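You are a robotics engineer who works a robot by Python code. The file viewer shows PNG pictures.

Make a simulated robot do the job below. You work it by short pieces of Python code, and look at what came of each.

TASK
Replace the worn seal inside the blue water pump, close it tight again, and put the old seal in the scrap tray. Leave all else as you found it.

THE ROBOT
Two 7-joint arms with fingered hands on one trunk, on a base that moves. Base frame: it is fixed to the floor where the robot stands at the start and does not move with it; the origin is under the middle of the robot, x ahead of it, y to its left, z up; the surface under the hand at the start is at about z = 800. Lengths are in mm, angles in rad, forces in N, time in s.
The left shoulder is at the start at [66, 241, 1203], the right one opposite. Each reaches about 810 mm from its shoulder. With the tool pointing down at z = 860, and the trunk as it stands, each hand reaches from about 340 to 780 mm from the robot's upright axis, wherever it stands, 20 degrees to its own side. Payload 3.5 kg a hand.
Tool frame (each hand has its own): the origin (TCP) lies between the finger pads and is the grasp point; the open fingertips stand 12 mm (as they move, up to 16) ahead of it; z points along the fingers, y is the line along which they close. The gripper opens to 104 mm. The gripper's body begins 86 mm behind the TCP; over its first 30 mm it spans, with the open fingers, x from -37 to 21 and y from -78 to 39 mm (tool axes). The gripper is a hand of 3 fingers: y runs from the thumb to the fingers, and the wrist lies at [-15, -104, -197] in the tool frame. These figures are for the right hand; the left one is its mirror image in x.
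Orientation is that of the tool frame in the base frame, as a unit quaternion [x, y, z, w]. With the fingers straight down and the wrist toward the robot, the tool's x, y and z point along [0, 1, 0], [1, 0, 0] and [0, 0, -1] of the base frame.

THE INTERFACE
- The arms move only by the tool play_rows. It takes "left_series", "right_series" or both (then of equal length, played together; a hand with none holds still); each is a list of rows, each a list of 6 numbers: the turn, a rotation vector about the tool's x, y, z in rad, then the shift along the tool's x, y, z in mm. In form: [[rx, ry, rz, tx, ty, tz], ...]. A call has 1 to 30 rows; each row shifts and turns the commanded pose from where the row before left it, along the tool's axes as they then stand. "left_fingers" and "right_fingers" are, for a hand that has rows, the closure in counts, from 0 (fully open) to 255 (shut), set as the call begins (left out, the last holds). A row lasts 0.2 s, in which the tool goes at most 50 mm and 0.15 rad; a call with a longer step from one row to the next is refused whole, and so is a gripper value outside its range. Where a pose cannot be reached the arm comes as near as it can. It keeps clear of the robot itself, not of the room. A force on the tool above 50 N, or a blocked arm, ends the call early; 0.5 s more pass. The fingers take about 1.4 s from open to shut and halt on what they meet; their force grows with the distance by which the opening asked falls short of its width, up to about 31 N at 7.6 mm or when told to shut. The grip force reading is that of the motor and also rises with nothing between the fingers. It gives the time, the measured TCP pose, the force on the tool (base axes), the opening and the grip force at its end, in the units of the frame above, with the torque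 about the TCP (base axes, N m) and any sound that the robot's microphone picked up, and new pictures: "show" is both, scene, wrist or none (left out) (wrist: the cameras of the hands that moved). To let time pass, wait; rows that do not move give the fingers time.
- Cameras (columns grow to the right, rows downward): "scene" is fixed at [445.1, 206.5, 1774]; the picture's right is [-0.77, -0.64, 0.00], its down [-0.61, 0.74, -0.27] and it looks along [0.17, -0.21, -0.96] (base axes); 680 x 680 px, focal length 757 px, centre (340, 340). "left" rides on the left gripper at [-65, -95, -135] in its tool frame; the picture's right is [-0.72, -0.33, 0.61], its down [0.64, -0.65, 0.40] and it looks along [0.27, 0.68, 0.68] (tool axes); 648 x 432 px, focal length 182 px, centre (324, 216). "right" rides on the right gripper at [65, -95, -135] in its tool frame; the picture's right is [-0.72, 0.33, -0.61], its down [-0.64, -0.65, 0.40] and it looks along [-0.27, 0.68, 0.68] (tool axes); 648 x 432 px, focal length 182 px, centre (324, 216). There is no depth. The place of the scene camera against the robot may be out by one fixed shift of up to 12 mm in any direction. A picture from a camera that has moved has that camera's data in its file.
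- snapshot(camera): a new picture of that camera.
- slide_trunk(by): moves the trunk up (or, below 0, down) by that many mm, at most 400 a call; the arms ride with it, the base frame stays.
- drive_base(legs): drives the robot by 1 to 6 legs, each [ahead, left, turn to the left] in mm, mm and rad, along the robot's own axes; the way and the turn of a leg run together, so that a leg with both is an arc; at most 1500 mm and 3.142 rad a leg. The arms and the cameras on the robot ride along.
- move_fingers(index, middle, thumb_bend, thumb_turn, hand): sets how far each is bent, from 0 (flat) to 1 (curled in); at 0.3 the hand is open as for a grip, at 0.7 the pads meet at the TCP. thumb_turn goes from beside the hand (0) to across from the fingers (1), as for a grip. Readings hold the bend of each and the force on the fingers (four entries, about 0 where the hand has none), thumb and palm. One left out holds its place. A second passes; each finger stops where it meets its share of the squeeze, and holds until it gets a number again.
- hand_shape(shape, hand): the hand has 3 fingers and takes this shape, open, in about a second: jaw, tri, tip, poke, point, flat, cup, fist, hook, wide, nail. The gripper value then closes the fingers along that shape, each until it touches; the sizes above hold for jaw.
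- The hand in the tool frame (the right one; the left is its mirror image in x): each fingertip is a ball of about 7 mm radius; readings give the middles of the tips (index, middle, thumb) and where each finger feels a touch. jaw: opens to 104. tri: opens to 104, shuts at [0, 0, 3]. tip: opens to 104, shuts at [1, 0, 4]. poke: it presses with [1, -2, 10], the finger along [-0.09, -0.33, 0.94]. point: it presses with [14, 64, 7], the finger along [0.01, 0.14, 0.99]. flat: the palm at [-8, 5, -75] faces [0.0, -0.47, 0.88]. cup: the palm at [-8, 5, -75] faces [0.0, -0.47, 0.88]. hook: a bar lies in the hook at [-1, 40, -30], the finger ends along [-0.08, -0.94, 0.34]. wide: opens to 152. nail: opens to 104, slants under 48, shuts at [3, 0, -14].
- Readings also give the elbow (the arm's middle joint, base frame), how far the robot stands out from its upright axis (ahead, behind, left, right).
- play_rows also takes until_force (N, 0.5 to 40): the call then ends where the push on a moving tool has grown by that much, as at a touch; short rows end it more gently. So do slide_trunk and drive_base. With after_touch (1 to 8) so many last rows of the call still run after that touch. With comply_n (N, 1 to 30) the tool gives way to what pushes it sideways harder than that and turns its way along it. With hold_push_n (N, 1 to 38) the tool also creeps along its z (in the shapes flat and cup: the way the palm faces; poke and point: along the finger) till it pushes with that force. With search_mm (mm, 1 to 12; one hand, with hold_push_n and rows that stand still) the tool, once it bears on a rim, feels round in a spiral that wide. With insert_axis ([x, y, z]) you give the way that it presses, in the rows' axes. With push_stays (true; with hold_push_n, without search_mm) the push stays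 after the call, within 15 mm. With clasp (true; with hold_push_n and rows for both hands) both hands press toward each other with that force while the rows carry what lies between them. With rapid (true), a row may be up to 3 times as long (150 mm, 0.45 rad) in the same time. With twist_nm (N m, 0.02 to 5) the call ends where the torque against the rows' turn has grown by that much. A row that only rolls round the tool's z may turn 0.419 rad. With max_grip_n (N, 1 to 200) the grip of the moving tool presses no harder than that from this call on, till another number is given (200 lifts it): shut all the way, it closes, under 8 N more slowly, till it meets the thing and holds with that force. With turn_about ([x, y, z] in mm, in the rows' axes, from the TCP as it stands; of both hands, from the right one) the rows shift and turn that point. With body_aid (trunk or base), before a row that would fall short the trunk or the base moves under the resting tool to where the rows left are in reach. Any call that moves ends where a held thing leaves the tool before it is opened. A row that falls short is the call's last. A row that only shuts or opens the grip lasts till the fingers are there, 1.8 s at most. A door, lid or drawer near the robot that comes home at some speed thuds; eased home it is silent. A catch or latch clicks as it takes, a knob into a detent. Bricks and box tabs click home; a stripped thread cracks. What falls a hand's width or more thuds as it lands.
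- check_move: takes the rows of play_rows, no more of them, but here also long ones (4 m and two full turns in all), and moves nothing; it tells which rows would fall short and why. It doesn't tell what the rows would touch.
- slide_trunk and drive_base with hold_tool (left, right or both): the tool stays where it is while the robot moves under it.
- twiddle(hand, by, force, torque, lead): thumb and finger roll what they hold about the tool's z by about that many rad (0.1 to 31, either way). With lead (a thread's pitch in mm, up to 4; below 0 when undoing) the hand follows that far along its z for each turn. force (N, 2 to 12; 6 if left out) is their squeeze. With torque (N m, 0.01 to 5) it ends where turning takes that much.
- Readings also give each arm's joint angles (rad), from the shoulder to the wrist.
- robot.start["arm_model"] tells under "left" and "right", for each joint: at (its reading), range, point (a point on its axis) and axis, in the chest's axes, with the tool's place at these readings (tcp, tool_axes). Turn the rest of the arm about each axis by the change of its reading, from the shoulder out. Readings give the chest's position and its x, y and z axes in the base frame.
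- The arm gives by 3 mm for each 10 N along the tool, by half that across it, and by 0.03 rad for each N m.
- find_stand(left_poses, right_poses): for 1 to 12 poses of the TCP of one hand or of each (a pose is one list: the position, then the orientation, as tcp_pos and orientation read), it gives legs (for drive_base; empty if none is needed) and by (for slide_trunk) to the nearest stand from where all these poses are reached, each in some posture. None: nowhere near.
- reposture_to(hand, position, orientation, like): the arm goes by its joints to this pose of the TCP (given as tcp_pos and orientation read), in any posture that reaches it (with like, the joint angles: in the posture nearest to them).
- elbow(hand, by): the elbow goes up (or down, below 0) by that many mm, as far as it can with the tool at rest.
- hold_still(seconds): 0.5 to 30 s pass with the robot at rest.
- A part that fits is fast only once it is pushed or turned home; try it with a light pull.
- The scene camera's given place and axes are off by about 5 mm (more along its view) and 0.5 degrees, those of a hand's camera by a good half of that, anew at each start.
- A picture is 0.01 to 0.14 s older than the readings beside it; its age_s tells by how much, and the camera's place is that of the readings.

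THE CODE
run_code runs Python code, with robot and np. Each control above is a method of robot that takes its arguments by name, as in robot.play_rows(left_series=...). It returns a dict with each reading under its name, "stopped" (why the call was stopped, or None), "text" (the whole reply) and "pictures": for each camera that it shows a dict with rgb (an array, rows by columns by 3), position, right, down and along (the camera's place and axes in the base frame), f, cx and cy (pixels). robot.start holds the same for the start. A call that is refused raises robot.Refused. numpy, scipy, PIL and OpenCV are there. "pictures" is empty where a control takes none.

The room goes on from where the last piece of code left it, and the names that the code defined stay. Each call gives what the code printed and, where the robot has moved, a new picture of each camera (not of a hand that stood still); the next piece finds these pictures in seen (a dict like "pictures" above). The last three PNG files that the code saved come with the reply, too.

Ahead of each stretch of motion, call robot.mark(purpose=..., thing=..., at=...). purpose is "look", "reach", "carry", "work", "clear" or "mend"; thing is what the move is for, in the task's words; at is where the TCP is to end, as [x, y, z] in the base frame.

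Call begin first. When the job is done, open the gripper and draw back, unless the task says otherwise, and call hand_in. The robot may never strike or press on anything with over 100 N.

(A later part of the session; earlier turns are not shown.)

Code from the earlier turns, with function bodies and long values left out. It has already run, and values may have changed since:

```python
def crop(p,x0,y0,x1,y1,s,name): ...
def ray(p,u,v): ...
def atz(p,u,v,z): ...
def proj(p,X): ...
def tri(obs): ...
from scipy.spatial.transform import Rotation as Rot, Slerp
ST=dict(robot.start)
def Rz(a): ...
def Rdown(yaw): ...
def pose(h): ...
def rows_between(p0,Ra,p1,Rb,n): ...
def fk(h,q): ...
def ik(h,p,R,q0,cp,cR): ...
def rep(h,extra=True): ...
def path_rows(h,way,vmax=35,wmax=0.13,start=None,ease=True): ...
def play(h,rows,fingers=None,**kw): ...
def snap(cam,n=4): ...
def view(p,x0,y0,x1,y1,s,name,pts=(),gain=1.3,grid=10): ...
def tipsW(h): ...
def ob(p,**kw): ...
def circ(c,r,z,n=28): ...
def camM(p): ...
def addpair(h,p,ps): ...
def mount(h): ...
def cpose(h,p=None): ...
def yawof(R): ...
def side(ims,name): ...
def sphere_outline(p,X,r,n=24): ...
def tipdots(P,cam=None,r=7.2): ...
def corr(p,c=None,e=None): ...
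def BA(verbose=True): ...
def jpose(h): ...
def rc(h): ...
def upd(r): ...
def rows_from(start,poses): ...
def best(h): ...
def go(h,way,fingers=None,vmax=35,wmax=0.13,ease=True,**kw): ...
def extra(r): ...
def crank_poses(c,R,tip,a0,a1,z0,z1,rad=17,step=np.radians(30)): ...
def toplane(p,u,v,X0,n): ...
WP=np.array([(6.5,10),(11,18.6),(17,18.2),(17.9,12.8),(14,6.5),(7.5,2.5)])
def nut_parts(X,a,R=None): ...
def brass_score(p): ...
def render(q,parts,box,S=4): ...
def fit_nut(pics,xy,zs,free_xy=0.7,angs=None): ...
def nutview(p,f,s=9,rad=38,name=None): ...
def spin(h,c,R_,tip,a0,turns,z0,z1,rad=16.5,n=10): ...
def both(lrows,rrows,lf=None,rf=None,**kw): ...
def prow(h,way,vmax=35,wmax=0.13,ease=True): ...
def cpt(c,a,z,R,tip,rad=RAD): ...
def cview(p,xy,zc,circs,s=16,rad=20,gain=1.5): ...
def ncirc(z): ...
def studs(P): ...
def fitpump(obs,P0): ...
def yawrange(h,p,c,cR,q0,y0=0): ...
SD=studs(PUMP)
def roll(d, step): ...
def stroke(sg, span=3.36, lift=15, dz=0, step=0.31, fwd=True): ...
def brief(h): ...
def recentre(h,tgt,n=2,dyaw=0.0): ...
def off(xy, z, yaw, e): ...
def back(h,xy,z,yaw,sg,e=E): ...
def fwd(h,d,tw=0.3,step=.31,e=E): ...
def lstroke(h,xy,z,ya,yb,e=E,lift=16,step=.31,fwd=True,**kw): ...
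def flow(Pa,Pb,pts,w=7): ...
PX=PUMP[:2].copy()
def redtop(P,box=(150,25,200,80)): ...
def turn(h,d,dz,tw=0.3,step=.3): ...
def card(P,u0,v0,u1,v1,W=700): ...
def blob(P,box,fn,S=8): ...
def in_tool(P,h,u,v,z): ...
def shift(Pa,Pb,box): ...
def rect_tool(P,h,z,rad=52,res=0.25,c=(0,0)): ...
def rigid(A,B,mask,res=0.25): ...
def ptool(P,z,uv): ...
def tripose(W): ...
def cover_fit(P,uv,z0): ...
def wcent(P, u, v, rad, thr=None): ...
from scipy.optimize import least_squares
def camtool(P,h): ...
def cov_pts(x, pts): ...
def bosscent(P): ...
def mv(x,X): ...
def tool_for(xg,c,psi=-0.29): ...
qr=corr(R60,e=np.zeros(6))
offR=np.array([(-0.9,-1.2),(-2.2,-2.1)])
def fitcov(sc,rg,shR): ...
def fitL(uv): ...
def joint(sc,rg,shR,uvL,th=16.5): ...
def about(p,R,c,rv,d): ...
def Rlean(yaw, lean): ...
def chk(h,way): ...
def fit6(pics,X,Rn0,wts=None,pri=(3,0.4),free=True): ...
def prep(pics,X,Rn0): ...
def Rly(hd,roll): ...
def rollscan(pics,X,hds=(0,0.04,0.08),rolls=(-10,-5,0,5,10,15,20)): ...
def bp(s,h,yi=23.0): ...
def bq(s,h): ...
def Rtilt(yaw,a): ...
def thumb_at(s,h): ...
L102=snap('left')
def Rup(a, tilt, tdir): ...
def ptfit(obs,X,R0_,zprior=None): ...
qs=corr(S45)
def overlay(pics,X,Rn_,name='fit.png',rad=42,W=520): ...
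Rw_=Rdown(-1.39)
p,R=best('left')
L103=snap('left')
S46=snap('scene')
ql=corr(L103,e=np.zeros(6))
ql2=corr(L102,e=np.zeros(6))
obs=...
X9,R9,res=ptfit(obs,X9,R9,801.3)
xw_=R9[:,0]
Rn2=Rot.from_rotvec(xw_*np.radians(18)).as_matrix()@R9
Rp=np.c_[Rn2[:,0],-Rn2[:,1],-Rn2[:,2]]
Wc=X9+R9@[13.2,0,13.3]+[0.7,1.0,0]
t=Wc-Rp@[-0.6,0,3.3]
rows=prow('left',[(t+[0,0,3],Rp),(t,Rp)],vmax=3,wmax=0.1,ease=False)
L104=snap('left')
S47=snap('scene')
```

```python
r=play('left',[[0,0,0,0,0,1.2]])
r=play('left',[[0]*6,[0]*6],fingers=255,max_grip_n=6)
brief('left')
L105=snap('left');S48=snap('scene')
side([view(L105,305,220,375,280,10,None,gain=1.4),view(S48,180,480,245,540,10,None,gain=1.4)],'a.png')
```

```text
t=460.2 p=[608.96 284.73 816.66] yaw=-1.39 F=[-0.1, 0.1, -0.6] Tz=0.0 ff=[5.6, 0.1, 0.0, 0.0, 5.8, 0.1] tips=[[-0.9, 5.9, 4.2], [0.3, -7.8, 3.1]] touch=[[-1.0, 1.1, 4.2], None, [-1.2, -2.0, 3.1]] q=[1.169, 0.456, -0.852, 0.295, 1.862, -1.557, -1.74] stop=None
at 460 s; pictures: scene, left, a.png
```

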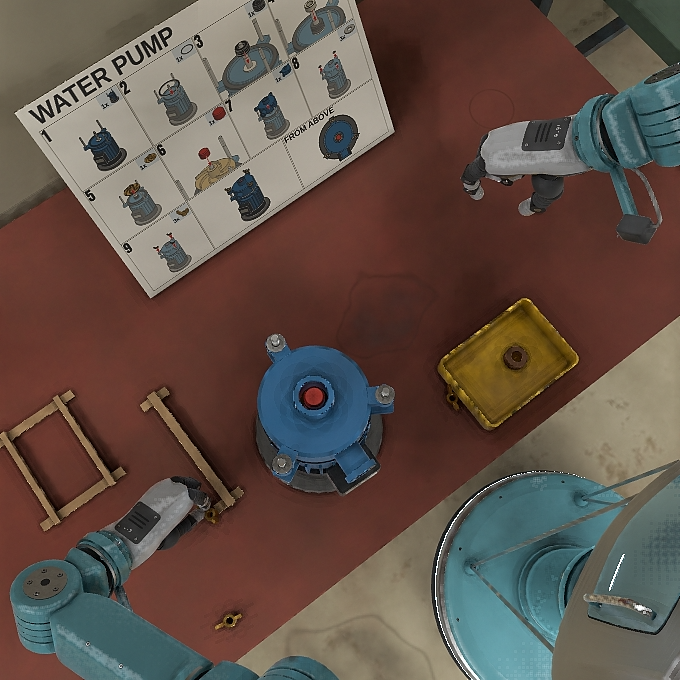

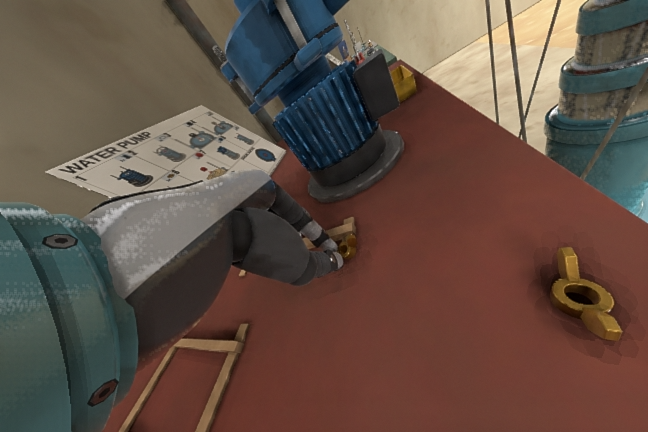

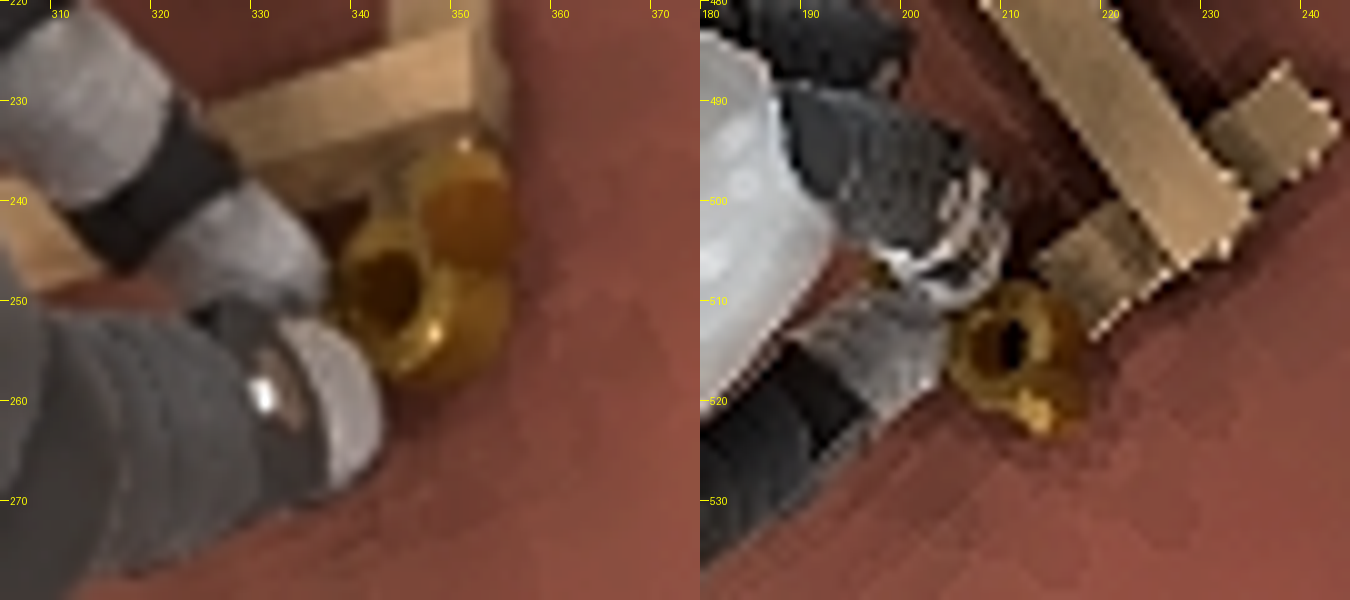

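```python
import inspect
print(brief('left'))
print(ST.keys())
```

```text
t=460.2 p=[608.96 284.73 816.66] yaw=-1.39 F=[-0.1, 0.1, -0.6] Tz=0.0 ff=[5.6, 0.1, 0.0, 0.0, 5.8, 0.1] tips=[[-0.9, 5.9, 4.2], [0.3, -7.8, 3.1]] touch=[[-1.0, 1.1, 4.2], None, [-1.2, -2.0, 3.1]] q=[1.169, 0.456, -0.852, 0.295, 1.862, -1.557, -1.74] stop=None
None
dict_keys(['stopped', 'text', 'time_s', 'left_tcp_pos', 'left_orientation', 'left_ft_force', 'left_ft_torque', 'left_finger_gap', 'left_finger_force', 'left_shape', 'left_bend', 'left_finger forces', 'left_fingertips', 'left_joint angles', 'left_elbow', 'right_tcp_pos', 'right_orientation', 'right_ft_force', 'right_ft_torque', 'right_finger_gap', 'right_finger_force', 'right_shape', 'right_bend', 'right_finger forces', 'right_fingertips', 'right_joint angles', 'right_elbow', 'trunk travel left (down, up)', 'robot x, y, heading', 'stands out', 'chest position', 'chest axes', 'pictures', 'arm_model', "left joints allow a turn about the tool's z of", 'stopped in row 8 (left hand)', "right joints allow a turn about the tool's z of", 'right hand out of reach, approached as far as the arm can', 'stopped in row 4 (left hand)', 'stopped in row 13 (left hand)', 'stopped in row 12 (left hand)', 'stopped in row 5 (left hand)', 'fingers rolled', 'strokes', 'heard', 'stopped in row 4 (right hand)', 'stopped in row 5 (right hand)', 'stopped in row 7 (right hand)', 'stopped in row 6 (right hand)', 'stopped in row 10 (right hand)', 'stopped in row 8 (right hand)', 'stopped in row 6 (left hand)', 'the left tool went since the first touch', 'stopped in row 9 (left hand)', 'left_mean force', 'left_touch', 'right_mean force'])
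at 460 s; pictures: none, as the robot has not moved
```

```python
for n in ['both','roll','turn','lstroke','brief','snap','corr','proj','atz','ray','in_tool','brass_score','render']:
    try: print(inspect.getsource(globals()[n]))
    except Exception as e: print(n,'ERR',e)
print(WP, SD, PX)
try: print(offR)
except Exception as e: print(e)
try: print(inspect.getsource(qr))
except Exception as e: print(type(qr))
L=snap('left');S=snap('scene')
side([view(L,290,190,400,290,6,None),view(S,170,475,250,555,7.5,None)],'a.png')
```

```text
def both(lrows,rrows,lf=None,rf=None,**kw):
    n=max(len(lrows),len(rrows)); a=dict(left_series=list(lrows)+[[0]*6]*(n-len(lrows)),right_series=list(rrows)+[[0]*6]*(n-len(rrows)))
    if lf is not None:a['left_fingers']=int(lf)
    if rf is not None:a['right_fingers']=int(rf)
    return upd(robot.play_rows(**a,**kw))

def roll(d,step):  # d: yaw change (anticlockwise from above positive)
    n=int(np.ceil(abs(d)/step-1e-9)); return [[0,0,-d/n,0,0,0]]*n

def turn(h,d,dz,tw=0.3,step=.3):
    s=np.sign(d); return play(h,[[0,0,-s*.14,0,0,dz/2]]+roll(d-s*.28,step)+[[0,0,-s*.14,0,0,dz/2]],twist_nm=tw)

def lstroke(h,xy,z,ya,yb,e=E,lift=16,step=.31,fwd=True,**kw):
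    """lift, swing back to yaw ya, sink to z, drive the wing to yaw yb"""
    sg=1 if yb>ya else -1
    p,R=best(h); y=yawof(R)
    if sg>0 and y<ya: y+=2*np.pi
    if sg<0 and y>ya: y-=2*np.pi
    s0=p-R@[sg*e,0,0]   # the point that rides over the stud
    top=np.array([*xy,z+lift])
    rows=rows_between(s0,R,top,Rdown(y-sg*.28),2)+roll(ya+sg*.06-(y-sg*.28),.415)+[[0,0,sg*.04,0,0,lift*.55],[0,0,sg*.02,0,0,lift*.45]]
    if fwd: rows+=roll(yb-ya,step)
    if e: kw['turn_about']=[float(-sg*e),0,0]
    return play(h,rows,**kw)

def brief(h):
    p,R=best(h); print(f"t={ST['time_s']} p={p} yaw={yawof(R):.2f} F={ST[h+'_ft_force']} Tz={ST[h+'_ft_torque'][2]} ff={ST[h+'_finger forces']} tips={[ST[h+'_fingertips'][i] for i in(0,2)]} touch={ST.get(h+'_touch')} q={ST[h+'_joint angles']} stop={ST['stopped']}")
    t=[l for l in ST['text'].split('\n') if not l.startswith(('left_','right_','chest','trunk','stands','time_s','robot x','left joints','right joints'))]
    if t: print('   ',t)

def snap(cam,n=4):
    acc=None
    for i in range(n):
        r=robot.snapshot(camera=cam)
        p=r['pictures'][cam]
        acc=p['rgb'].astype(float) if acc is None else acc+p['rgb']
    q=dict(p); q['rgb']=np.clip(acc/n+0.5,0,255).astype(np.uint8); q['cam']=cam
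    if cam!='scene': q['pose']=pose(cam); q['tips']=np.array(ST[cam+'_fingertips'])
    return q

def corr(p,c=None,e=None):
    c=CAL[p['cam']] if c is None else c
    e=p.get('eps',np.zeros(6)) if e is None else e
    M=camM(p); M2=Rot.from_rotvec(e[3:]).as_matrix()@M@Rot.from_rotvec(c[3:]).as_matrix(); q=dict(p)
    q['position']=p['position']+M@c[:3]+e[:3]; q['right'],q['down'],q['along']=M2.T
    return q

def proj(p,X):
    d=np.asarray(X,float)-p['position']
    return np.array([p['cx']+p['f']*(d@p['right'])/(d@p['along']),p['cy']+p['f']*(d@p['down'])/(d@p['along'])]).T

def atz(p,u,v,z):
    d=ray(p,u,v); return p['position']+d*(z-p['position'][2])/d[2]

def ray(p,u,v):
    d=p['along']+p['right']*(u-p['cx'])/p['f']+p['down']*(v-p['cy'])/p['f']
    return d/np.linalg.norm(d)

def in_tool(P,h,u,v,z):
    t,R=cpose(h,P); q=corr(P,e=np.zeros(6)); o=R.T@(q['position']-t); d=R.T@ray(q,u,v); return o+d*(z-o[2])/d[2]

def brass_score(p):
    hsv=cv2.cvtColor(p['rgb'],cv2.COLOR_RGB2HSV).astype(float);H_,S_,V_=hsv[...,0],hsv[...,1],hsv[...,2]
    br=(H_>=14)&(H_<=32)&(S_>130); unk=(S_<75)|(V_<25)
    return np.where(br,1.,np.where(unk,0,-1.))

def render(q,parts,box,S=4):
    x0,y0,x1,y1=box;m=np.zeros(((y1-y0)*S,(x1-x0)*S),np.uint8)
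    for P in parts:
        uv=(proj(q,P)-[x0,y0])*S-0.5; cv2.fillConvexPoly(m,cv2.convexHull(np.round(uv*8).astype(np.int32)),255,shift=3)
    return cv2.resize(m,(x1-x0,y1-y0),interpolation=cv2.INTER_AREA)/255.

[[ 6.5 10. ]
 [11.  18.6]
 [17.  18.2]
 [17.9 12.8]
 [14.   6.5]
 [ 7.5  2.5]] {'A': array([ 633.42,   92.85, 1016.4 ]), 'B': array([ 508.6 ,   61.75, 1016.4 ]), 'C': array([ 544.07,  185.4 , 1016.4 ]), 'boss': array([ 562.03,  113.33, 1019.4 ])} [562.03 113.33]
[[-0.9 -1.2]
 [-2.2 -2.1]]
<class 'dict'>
at 460 s; pictures: a.png
```

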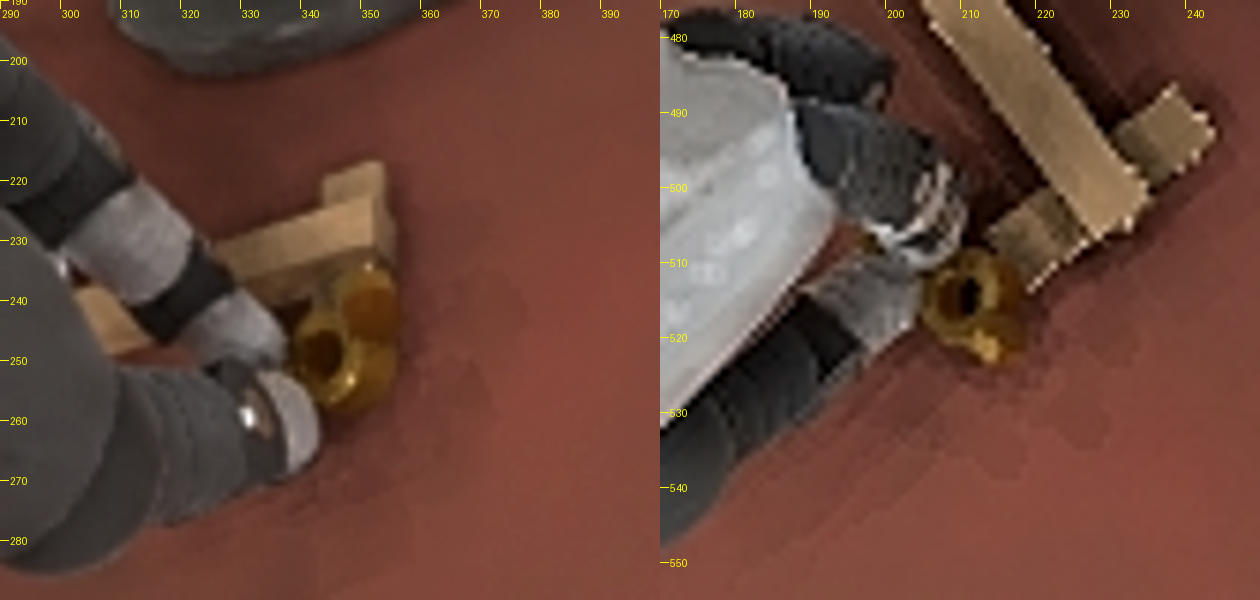

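```python
L105b=L
p,R=best('left'); print(R.round(3))
robot.mark(purpose='carry',thing='wing nut',at=[590,280,900])
r=go('left',[(p+[0,0,18],R),(np.array([592,282,900.]),Rdown(-1.2))],vmax=16,wmax=.1)
brief('left')
L=snap('left');S=snap('scene');L106=L;S49=S
c=proj(corr(S),best('left')[0]).astype(int)
side([view(L,290,190,400,290,6,None),view(S,c[0]-40,c[1]-40,c[0]+40,c[1]+40,7.5,None)],'a.png')
```

```text
[[ 0.97  0.18 -0.14]
 [ 0.14 -0.95 -0.27]
 [-0.18  0.24 -0.95]]
t=462.1 p=[592.78 282.76 899.5 ] yaw=-1.20 F=[0.0, 0.7, -0.1] Tz=-0.01 ff=[5.6, 0.0, 0.0, 0.0, 5.5, 0.1] tips=[[-0.9, 5.9, 4.2], [0.3, -7.8, 3.1]] touch=[[-0.7, 0.7, 3.6], None, [-1.9, -2.0, 2.7]] q=[0.988, 0.906, -0.845, 1.454, 1.642, -1.216, -0.899] stop=None
at 462 s; pictures: scene, left, a.png
```

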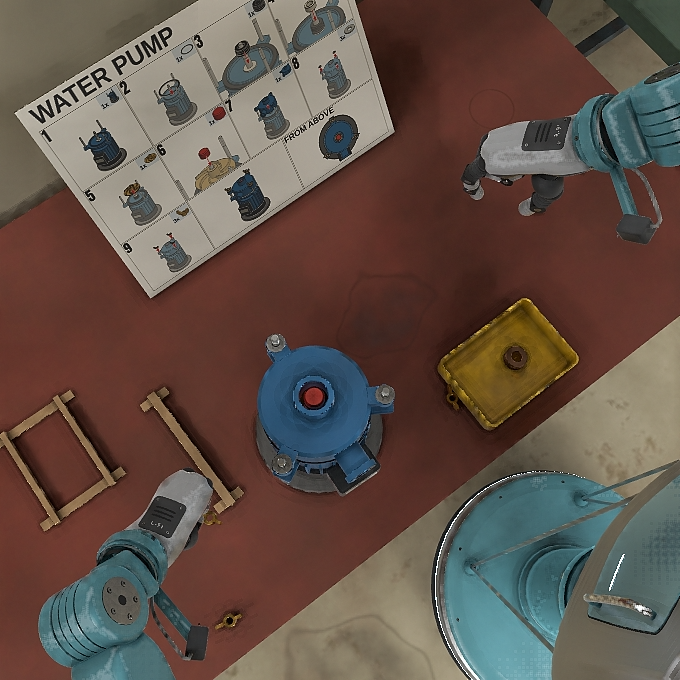

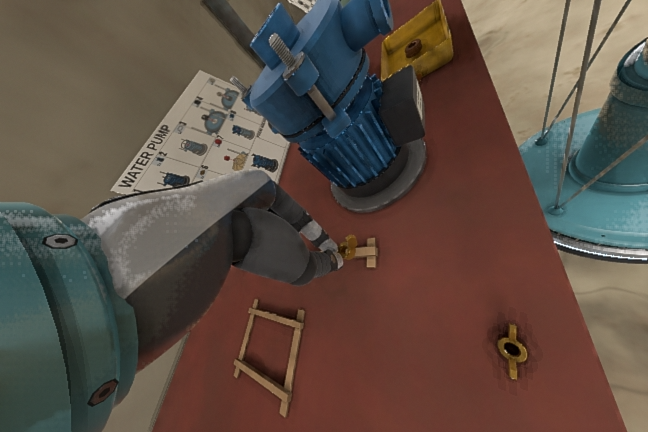

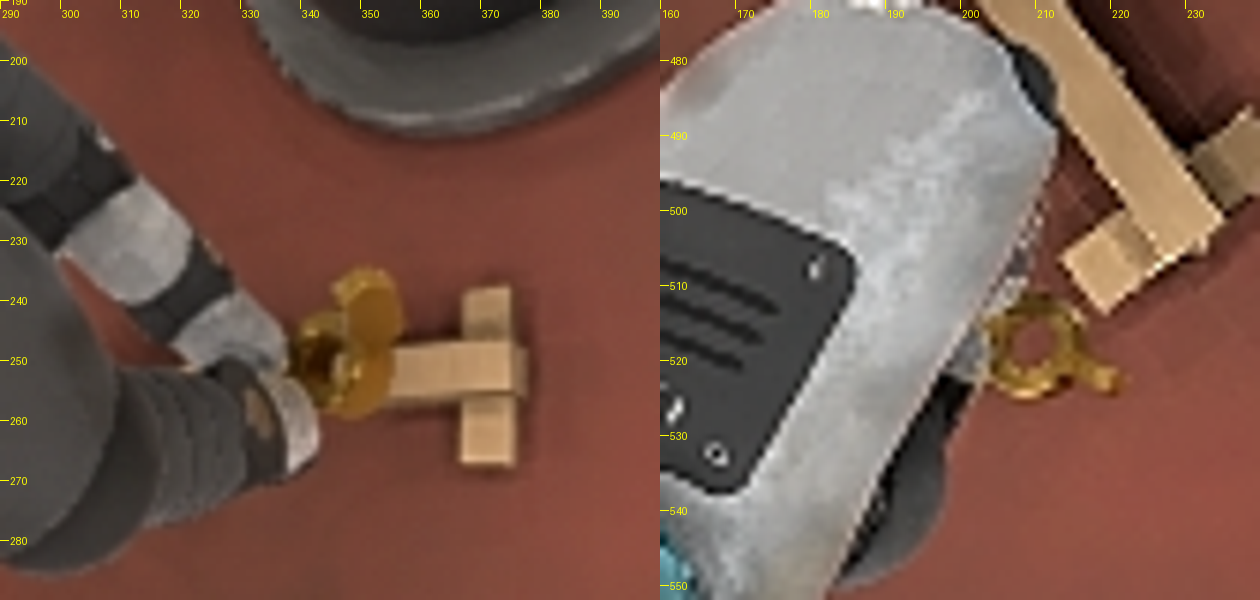

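```python
p,R=best('left')
X0=p+R@[-13.5,0,16.5]
xh=R@[1,0,0]; a0=np.arctan2(xh[1],xh[0])
X,Rn,offs,sc=fit6([L106,S49],X0,Rup(a0,0.1,np.radians(200)))
print(X,Rn.round(3),offs,sc)
print('in tool',R.T@(X-p),(R.T@Rn).round(3))
print('tilt',np.degrees(np.arccos(Rn[2,2])),np.degrees(np.arctan2(Rn[1,2],Rn[0,2])))
```

```text
[581.43 279.54 882.24] [[ 0.98 -0.13  0.14]
 [ 0.14  0.99 -0.07]
 [-0.13  0.09  0.99]] [ 2.2 -1.2 -1.8  0.4] 282.32635948007226
in tool [-11.67  -1.14  17.3 ] [[ 0.97  0.23  0.1 ]
 [ 0.22 -0.97  0.12]
 [ 0.13 -0.09 -0.99]]
tilt 8.94374088315892 -24.85430793789277
at 462 s; pictures: fit.png
```

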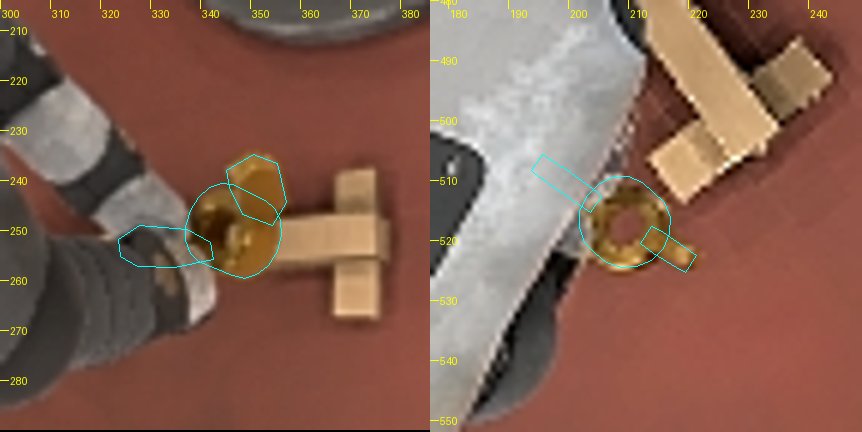

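```python
NT=np.array([-12.5,-1.0,17.0])
Rh=Rdown(-1.75); tgt=np.array([*SD['A'][:2],1023.])-Rh@NT
way=[(np.array([610,262,1000.]),Rdown(-1.35)),(np.array([632,190,1062.]),Rdown(-1.55)),(tgt+[0,8,16],Rh),(tgt,Rh)]
print(tgt,chk('left',way))
S50=snap('scene');R73=snap('right')
robot.mark(purpose='carry',thing='wing nut',at=[float(v) for v in tgt])
r=go('left',way,vmax=26,wmax=.1)
brief('left')
L=snap('left');S=snap('scene');Rr=snap('right');L107=L;S51=S;R74=Rr
side([view(L,315,220,385,290,7,None,pts=[proj(corr(L),SD['A'])]),view(S,245,308,305,368,8,None,pts=[(274.8,338.7)]),view(Rr,215,35,265,85,9.5,None,pts=[(238.5,67)])],'a.png')
```

```text
[ 645.54   89.64 1040.  ] every row is in reach
t=465.3 p=[ 645.69   88.71 1038.98] yaw=-1.75 F=[0.1, 0.0, -0.4] Tz=-0.01 ff=[5.6, 0.0, 0.2, 0.0, 5.7, 0.0] tips=[[-0.9, 5.9, 4.2], [0.3, -7.8, 3.1]] touch=[[-1.5, 1.0, 4.6], None, [-0.3, -2.0, 2.5]] q=[1.501, 0.26, -0.937, 0.908, 1.646, -1.635, -1.133] stop=None
at 465 s; pictures: scene, left, a.png
```

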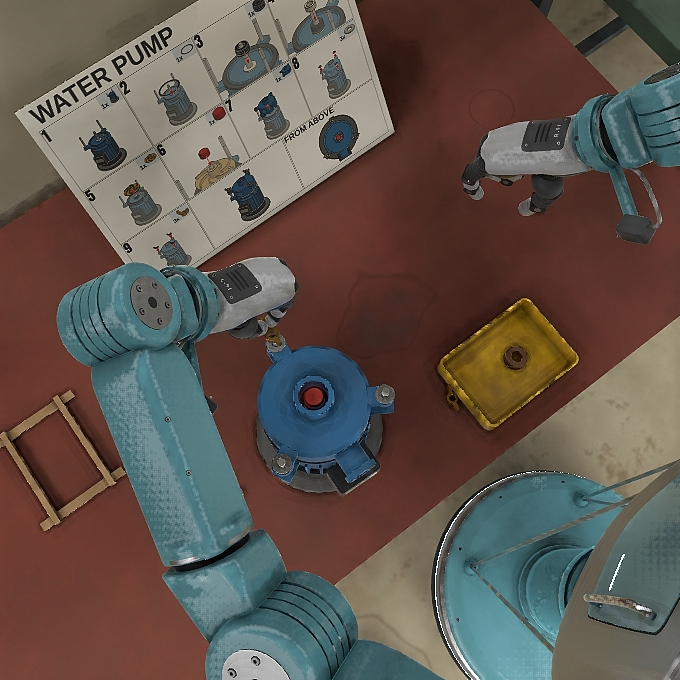

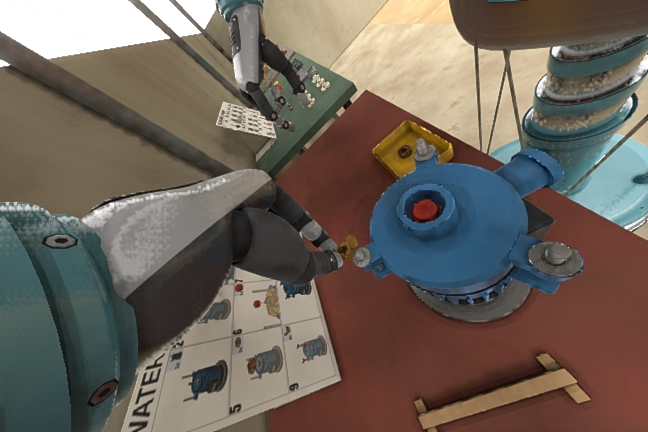

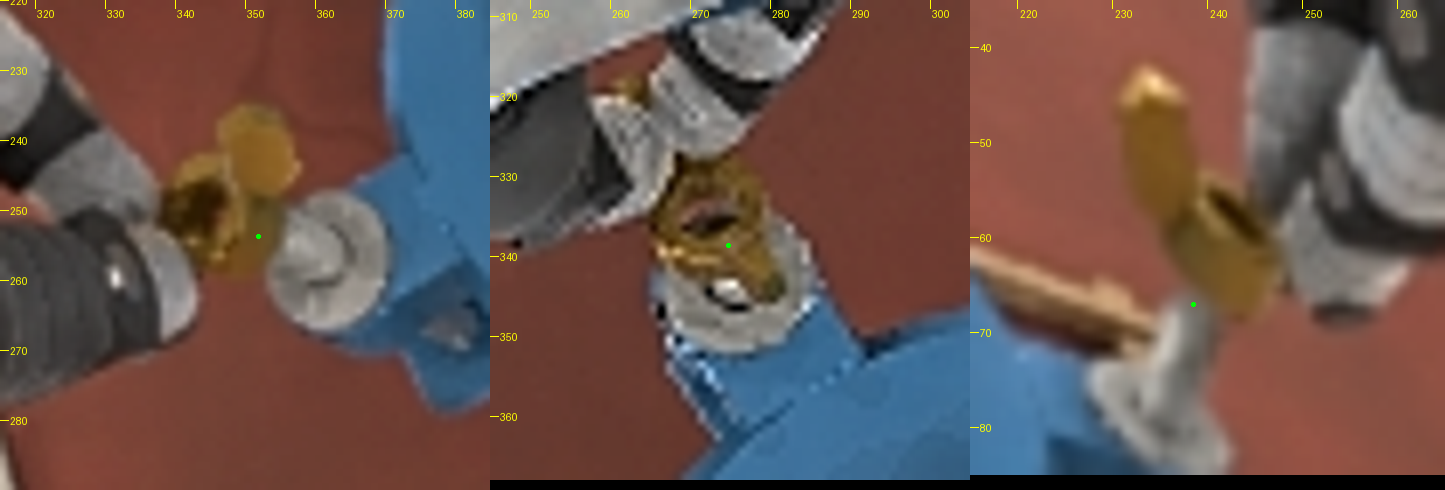

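```python
p,R=best('left')
X0=p+R@NT
xh=R@[1,0,0]; a0=np.arctan2(xh[1],xh[0])
for P,uv in((S51,(274.8,338.7)),(R74,(238.5,67))):
    q=corr(P,e=np.zeros(6)) if P['cam']!='scene' else corr(P); print(P['cam'],proj(q,SD['A']),uv, proj(q,[*SD['A'][:2],998.7]))
q=corr(L107,e=np.zeros(6));print('left',proj(q,SD['A']),proj(q,[*SD['A'][:2],998.7]),wcent(L107,361.5,257,13))
X,Rn,offs,sc=fit6([L107,S51,R74],X0,Rup(a0,0.0,0))
print(X,Rn.round(3),offs,sc)
print('in tool',R.T@(X-p),(R.T@Rn).round(3))
print('tilt',np.degrees(np.arccos(Rn[2,2])),np.degrees(np.arctan2(Rn[1,2],Rn[0,2])))
```

```text
scene [274.35 338.43] (274.8, 338.7) [275.77 342.92]
right [237.72  68.52] (238.5, 67) [234.25  80.04]
left [351.88 253.75] [360.7 258.2] (array([362.38, 257.5 ]), array([15.9, 20.4, 12.4]))
[ 634.05   92.38 1022.04] [[ 0.97  0.23  0.11]
 [-0.23  0.97  0.03]
 [-0.1  -0.05  0.99]] [ 1.1 -0.8 -0.   0.3  1.3 -0.8] 479.1792488642442
in tool [-12.17  -1.51  16.89] [[ 0.99  0.05  0.1 ]
 [ 0.06 -1.   -0.05]
 [ 0.1   0.06 -0.99]]
tilt 6.405582051212357 15.12031961790443
at 465 s; pictures: fit.png
```

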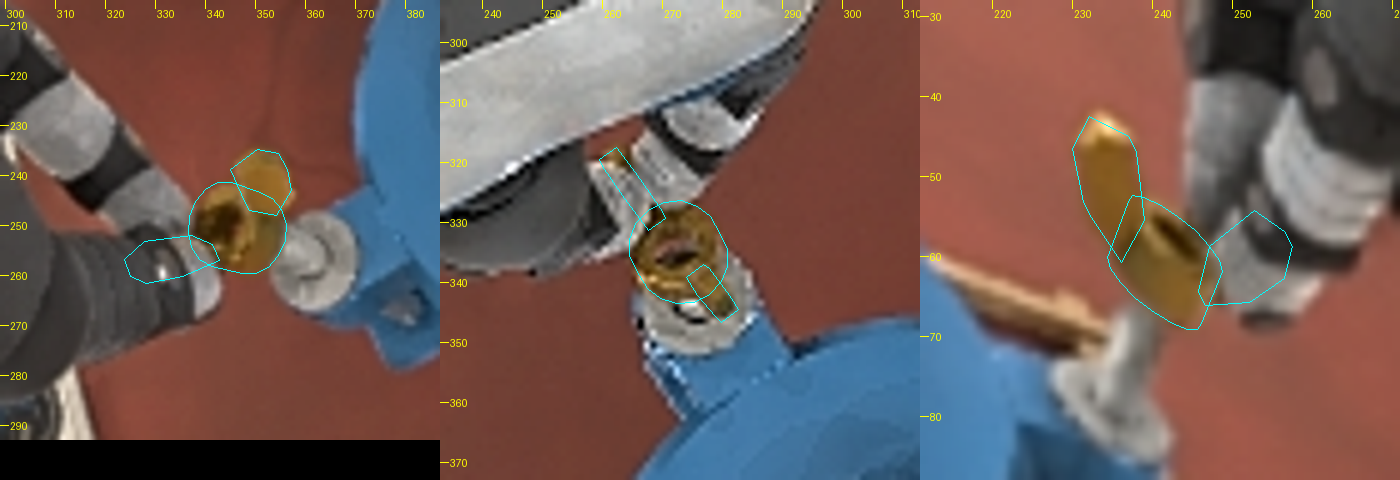

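```python
p,R=best('left')
NT=R.T@(X-p); RNT=R.T@Rn
Xc=np.array([634.4,92.5,1022.0])
ax=np.cross(Rn[:,2],[0,0,1]); rv=np.degrees(ax)*0.9
p1,R1=about(p,R,Xc,rv,np.array([*SD['A'][:2],1017.3])-Xc)
r=go('left',[(p1,R1)],vmax=4,wmax=.05,until_force=2)
brief('left')
L=snap('left');S=snap('scene');Rr=snap('right');L108=L;S52=S;R75=Rr
p,R=best('left')
X,Rn,offs,sc=fit6([L,S,Rr],p+R@NT,R@RNT)
print(X,Rn.round(3),offs,sc)
print('in tool',R.T@(X-p),(R.T@Rn).round(3))
print('tilt',np.degrees(np.arccos(Rn[2,2])),np.degrees(np.arctan2(Rn[1,2],Rn[0,2])))
q=corr(L,e=np.zeros(6));print('left',proj(q,SD['A']),proj(q,[*SD['A'][:2],998.7]))
side([view(L,325,230,380,280,9,None),view(S,255,318,295,358,12,None,pts=[(274.8,338.7)]),view(Rr,220,45,260,85,12,None,pts=[(238.5,67)])],'a.png')
```

```text
t=466.6 p=[ 644.14   89.25 1035.24] yaw=-1.75 F=[-0.1, 0.6, 0.0] Tz=-0.01 ff=[5.5, 0.0, 0.0, 0.1, 5.6, 0.0] tips=[[-0.9, 5.9, 4.2], [0.3, -7.8, 3.1]] touch=[[-1.6, 0.7, 4.9], None, [-0.7, -1.9, 3.1]] q=[1.48, 0.33, -0.986, 1.086, 1.625, -1.553, -1.08] stop=None
[ 634.85   93.37 1016.54] [[ 0.99  0.14  0.09]
 [-0.15  0.99  0.05]
 [-0.08 -0.06  0.99]] [ 2.2 -0.3 -0.  -0.8  1.4 -1. ] 471.63746087135996
in tool [-11.53  -1.51  17.83] [[ 0.98 -0.04  0.17]
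 [-0.02 -0.99 -0.11]
 [ 0.17  0.11 -0.98]]
tilt 5.679616507404166 30.339586341702624
left [348.67 250.3 ] [358.54 253.47]
at 467 s; pictures: scene, left, fit.png, a.png
```

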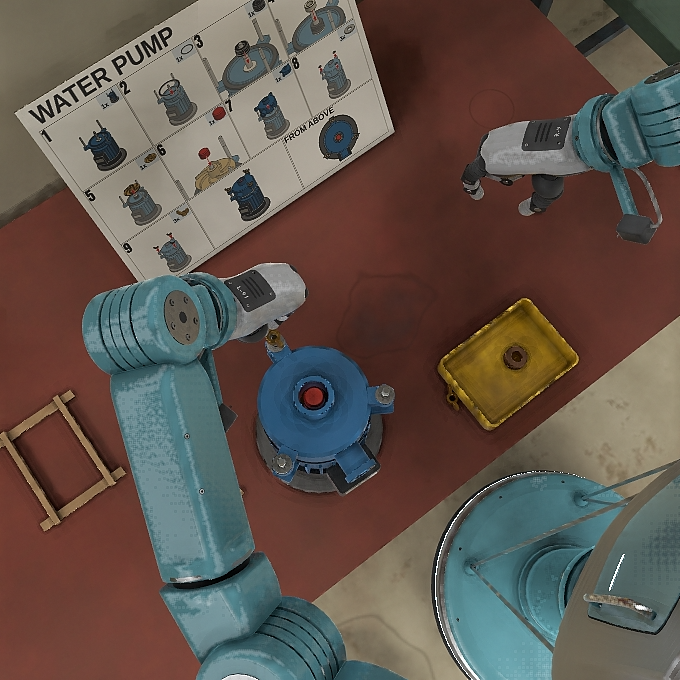

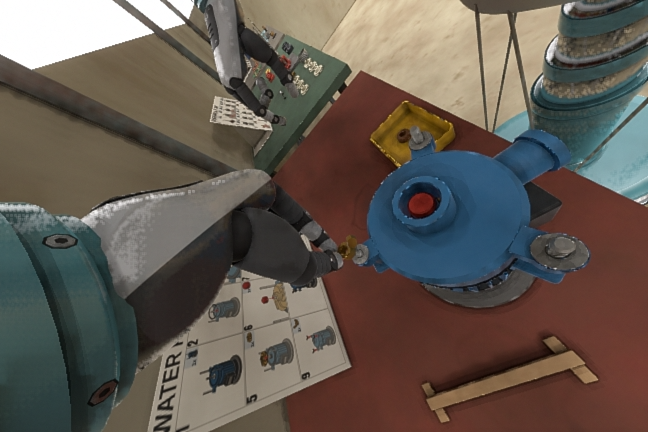

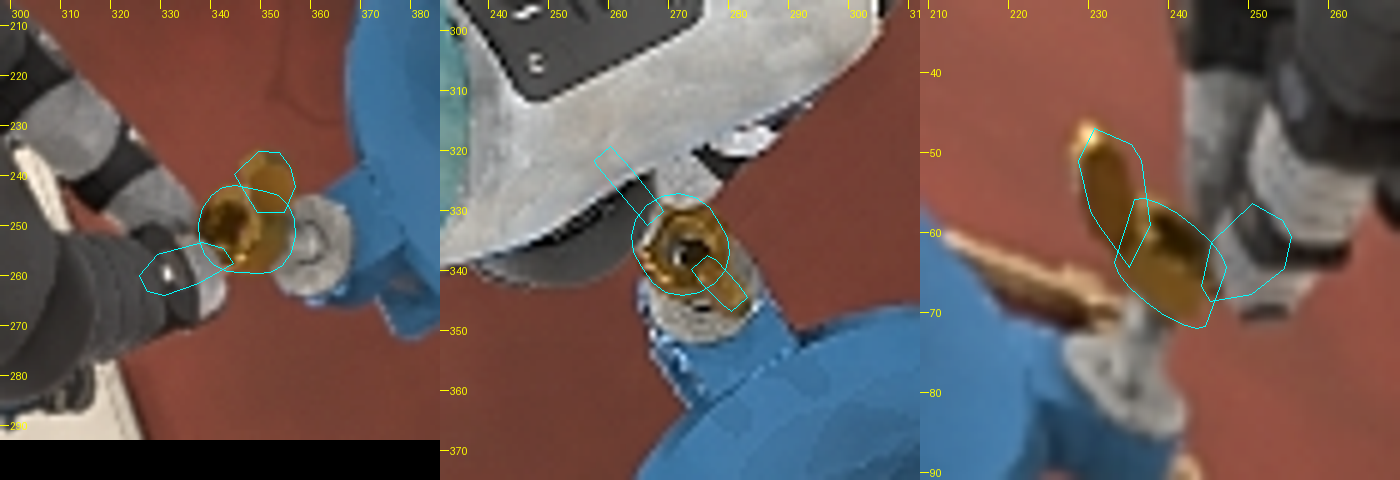

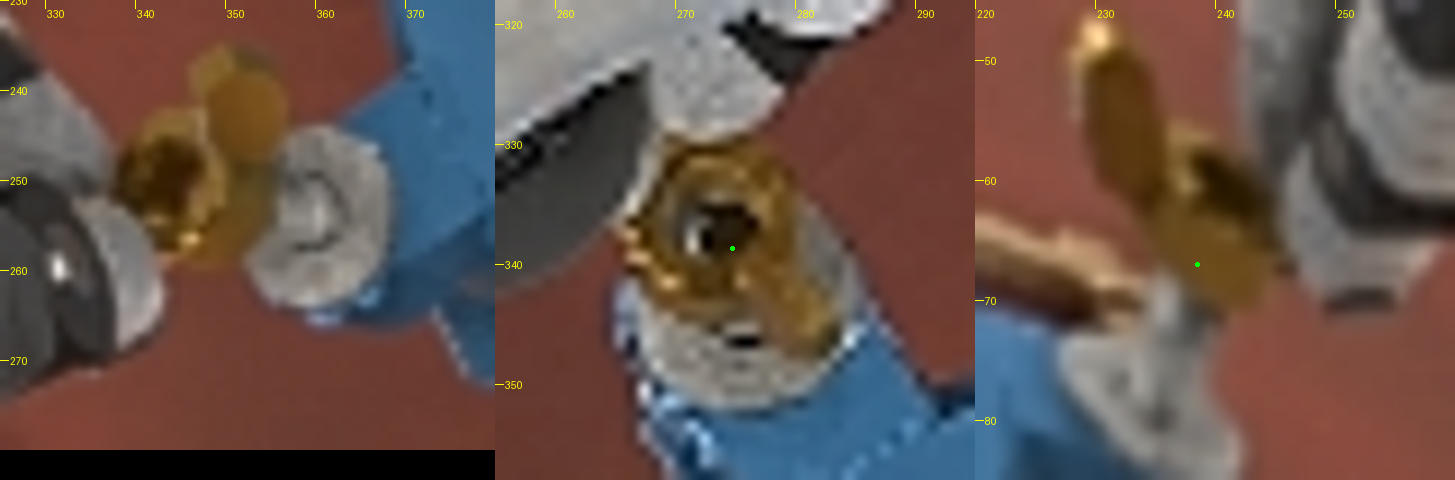

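```python
def cam0(P): return corr(P,e=np.zeros(6)) if P['cam']!='scene' else corr(P)
def tri_rel(obs,ref,wts=None):
    # obs: (picture, observed px of the point, px offset seen on the reference)
    def f(x): return np.concatenate([(proj(cam0(P),x)+np.array(o)-uv)*(1 if wts is None else wts[i]) for i,(P,uv,o) in enumerate(obs)])
    s=least_squares(f,np.array(ref,float)); return s.x,s.fun.round(2)
H,e=tri_rel([(L108,(343.7,249),(1.2,0.2)),(S52,(272.8,336.2),(.45,.27)),(R75,(240.5,60.3),(.8,-1.5))],SD['A']+[0,0,10])
print(H,H-SD['A'],e)
p,R=best('left');print(R.T@(H-p), p+R@NT+R@RNT@[0,0,9.5])
side([view(S52,260,324,288,352,22,None,gain=1.8,grid=2),view(R75,228,50,252,78,22,None,gain=1.8,grid=2)],'a.png')
```

```text
[ 634.09   93.2  1025.88] [0.66 0.35 9.48] [ 0.08  0.4   0.51 -0.12  0.08 -0.18]
[-11.4   -1.67   8.46] [ 634.26   93.44 1026.91]
at 467 s; pictures: a.png
```

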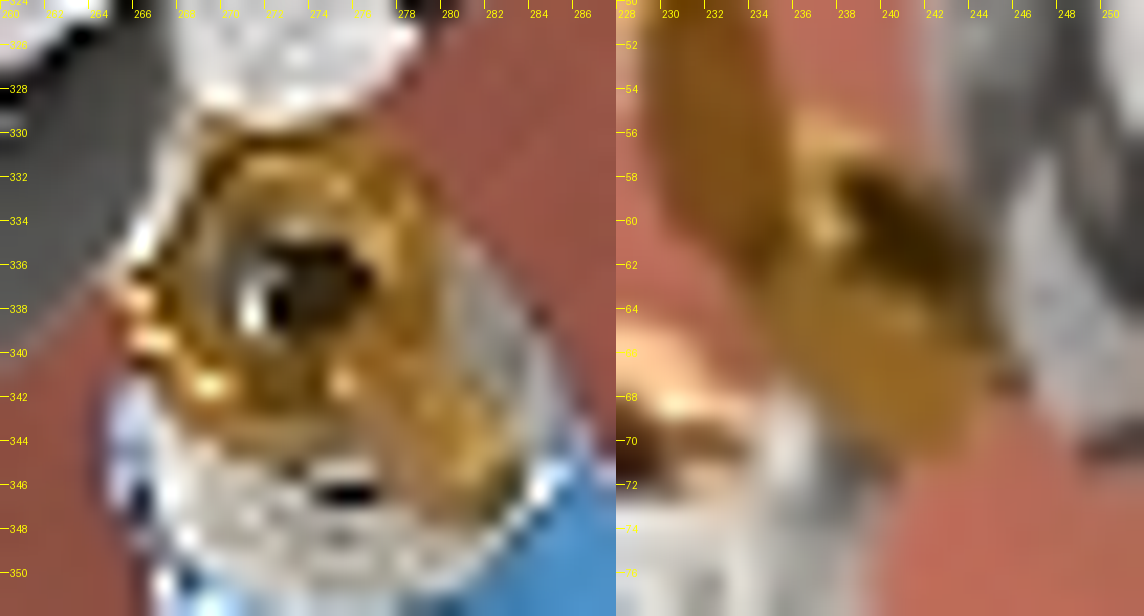

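```python
p,R=best('left')
rows=rows_from((p,R),[(p+[-.95,-.5,0],R),(p+[-.95,-.5,-1.5],R),(p+[-.95,-.5,-3.5],R),(p+[-.95,-.5,-5.5],R),(p+[-.95,-.5,-7.5],R)])
r=play('left',rows,until_force=2.0)
brief('left')
L=snap('left');S=snap('scene');Rr=snap('right');L109=L;S53=S;R76=Rr
side([view(L,325,230,380,280,9,None),view(S,255,318,295,358,12,None,pts=[(274.8,338.7)]),view(Rr,220,45,260,85,12,None,pts=[(238.5,67)])],'a.png')
```

```text
t=467.9 p=[ 643.03   88.63 1027.89] yaw=-1.75 F=[0.0, -0.6, -1.0] Tz=-0.01 ff=[5.8, 0.1, 0.0, 0.0, 5.5, 0.0] tips=[[-0.9, 5.9, 4.2], [0.3, -7.8, 3.1]] touch=[[-0.5, 2.0, 3.9], None, [-1.3, -2.2, 2.5]] q=[1.466, 0.332, -0.988, 1.091, 1.62, -1.545, -1.084] stop=None
at 468 s; pictures: scene, left, a.png
```

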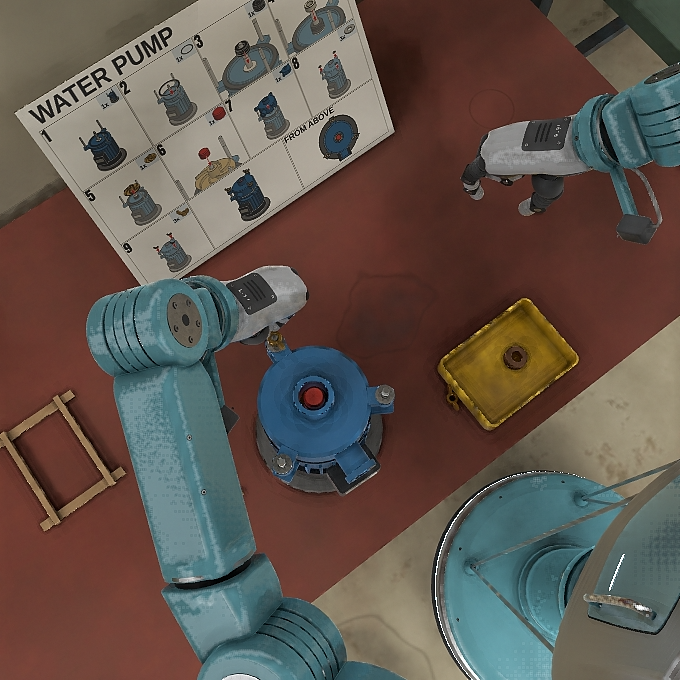

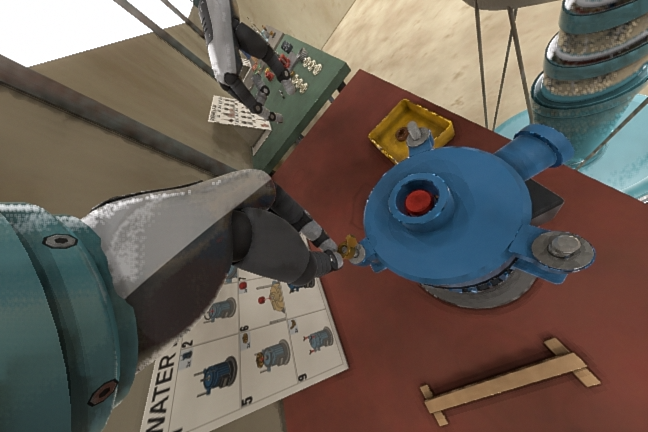

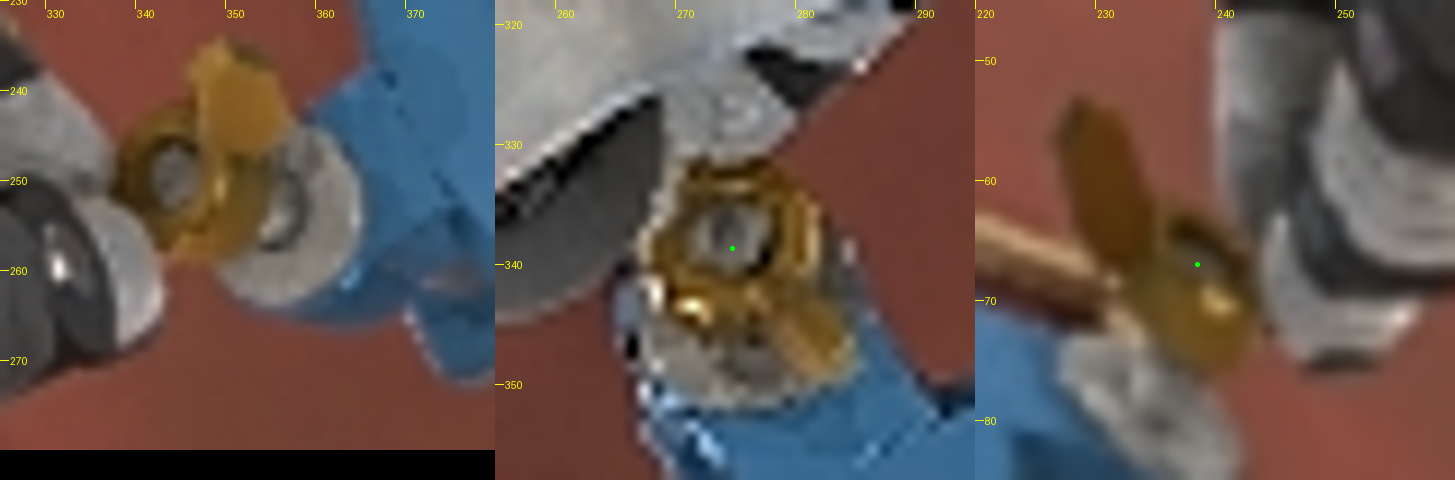

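```python
p,R=best('left')
rows=rows_from((p,R),[(p+[0,0,-2.5],R),(p+[0,0,-4.5],R),(p+[0,0,-6],R),(p+[0,0,-7],R)])
r=play('left',rows,until_force=2.5)
brief('left')
L=snap('left');S=snap('scene');Rr=snap('right');L110=L;S54=S;R77=Rr
side([view(L,325,230,380,280,9,None),view(S,255,318,295,358,12,None,pts=[(274.8,338.7)]),view(Rr,220,45,260,85,12,None,pts=[(238.5,67)])],'a.png')
p,R=best('left')
X,Rn,offs,sc=fit6([L,S,Rr],p+R@NT,R@RNT)
print(X,Rn.round(3),offs,sc)
```

```text
t=469.0 p=[ 642.92   88.89 1022.05] yaw=-1.75 F=[0.5, 0.0, 1.8] Tz=-0.03 ff=[6.0, 0.1, 0.1, 0.0, 6.0, 0.0] tips=[[-0.9, 5.9, 4.2], [0.3, -7.8, 3.1]] touch=[[-1.7, 0.6, 3.8], None, [0.0, -3.4, 1.9]] q=[1.454, 0.335, -0.99, 1.094, 1.614, -1.536, -1.089] stop=None
[ 633.93   92.42 1004.74] [[ 0.99  0.1  -0.  ]
 [-0.1   0.99  0.12]
 [ 0.01 -0.12  0.99]] [ 1.1 -1.  -0.4 -1.1  0.4  0. ] 279.3743908286066
at 469 s; pictures: scene, left, a.png, fit.png
```

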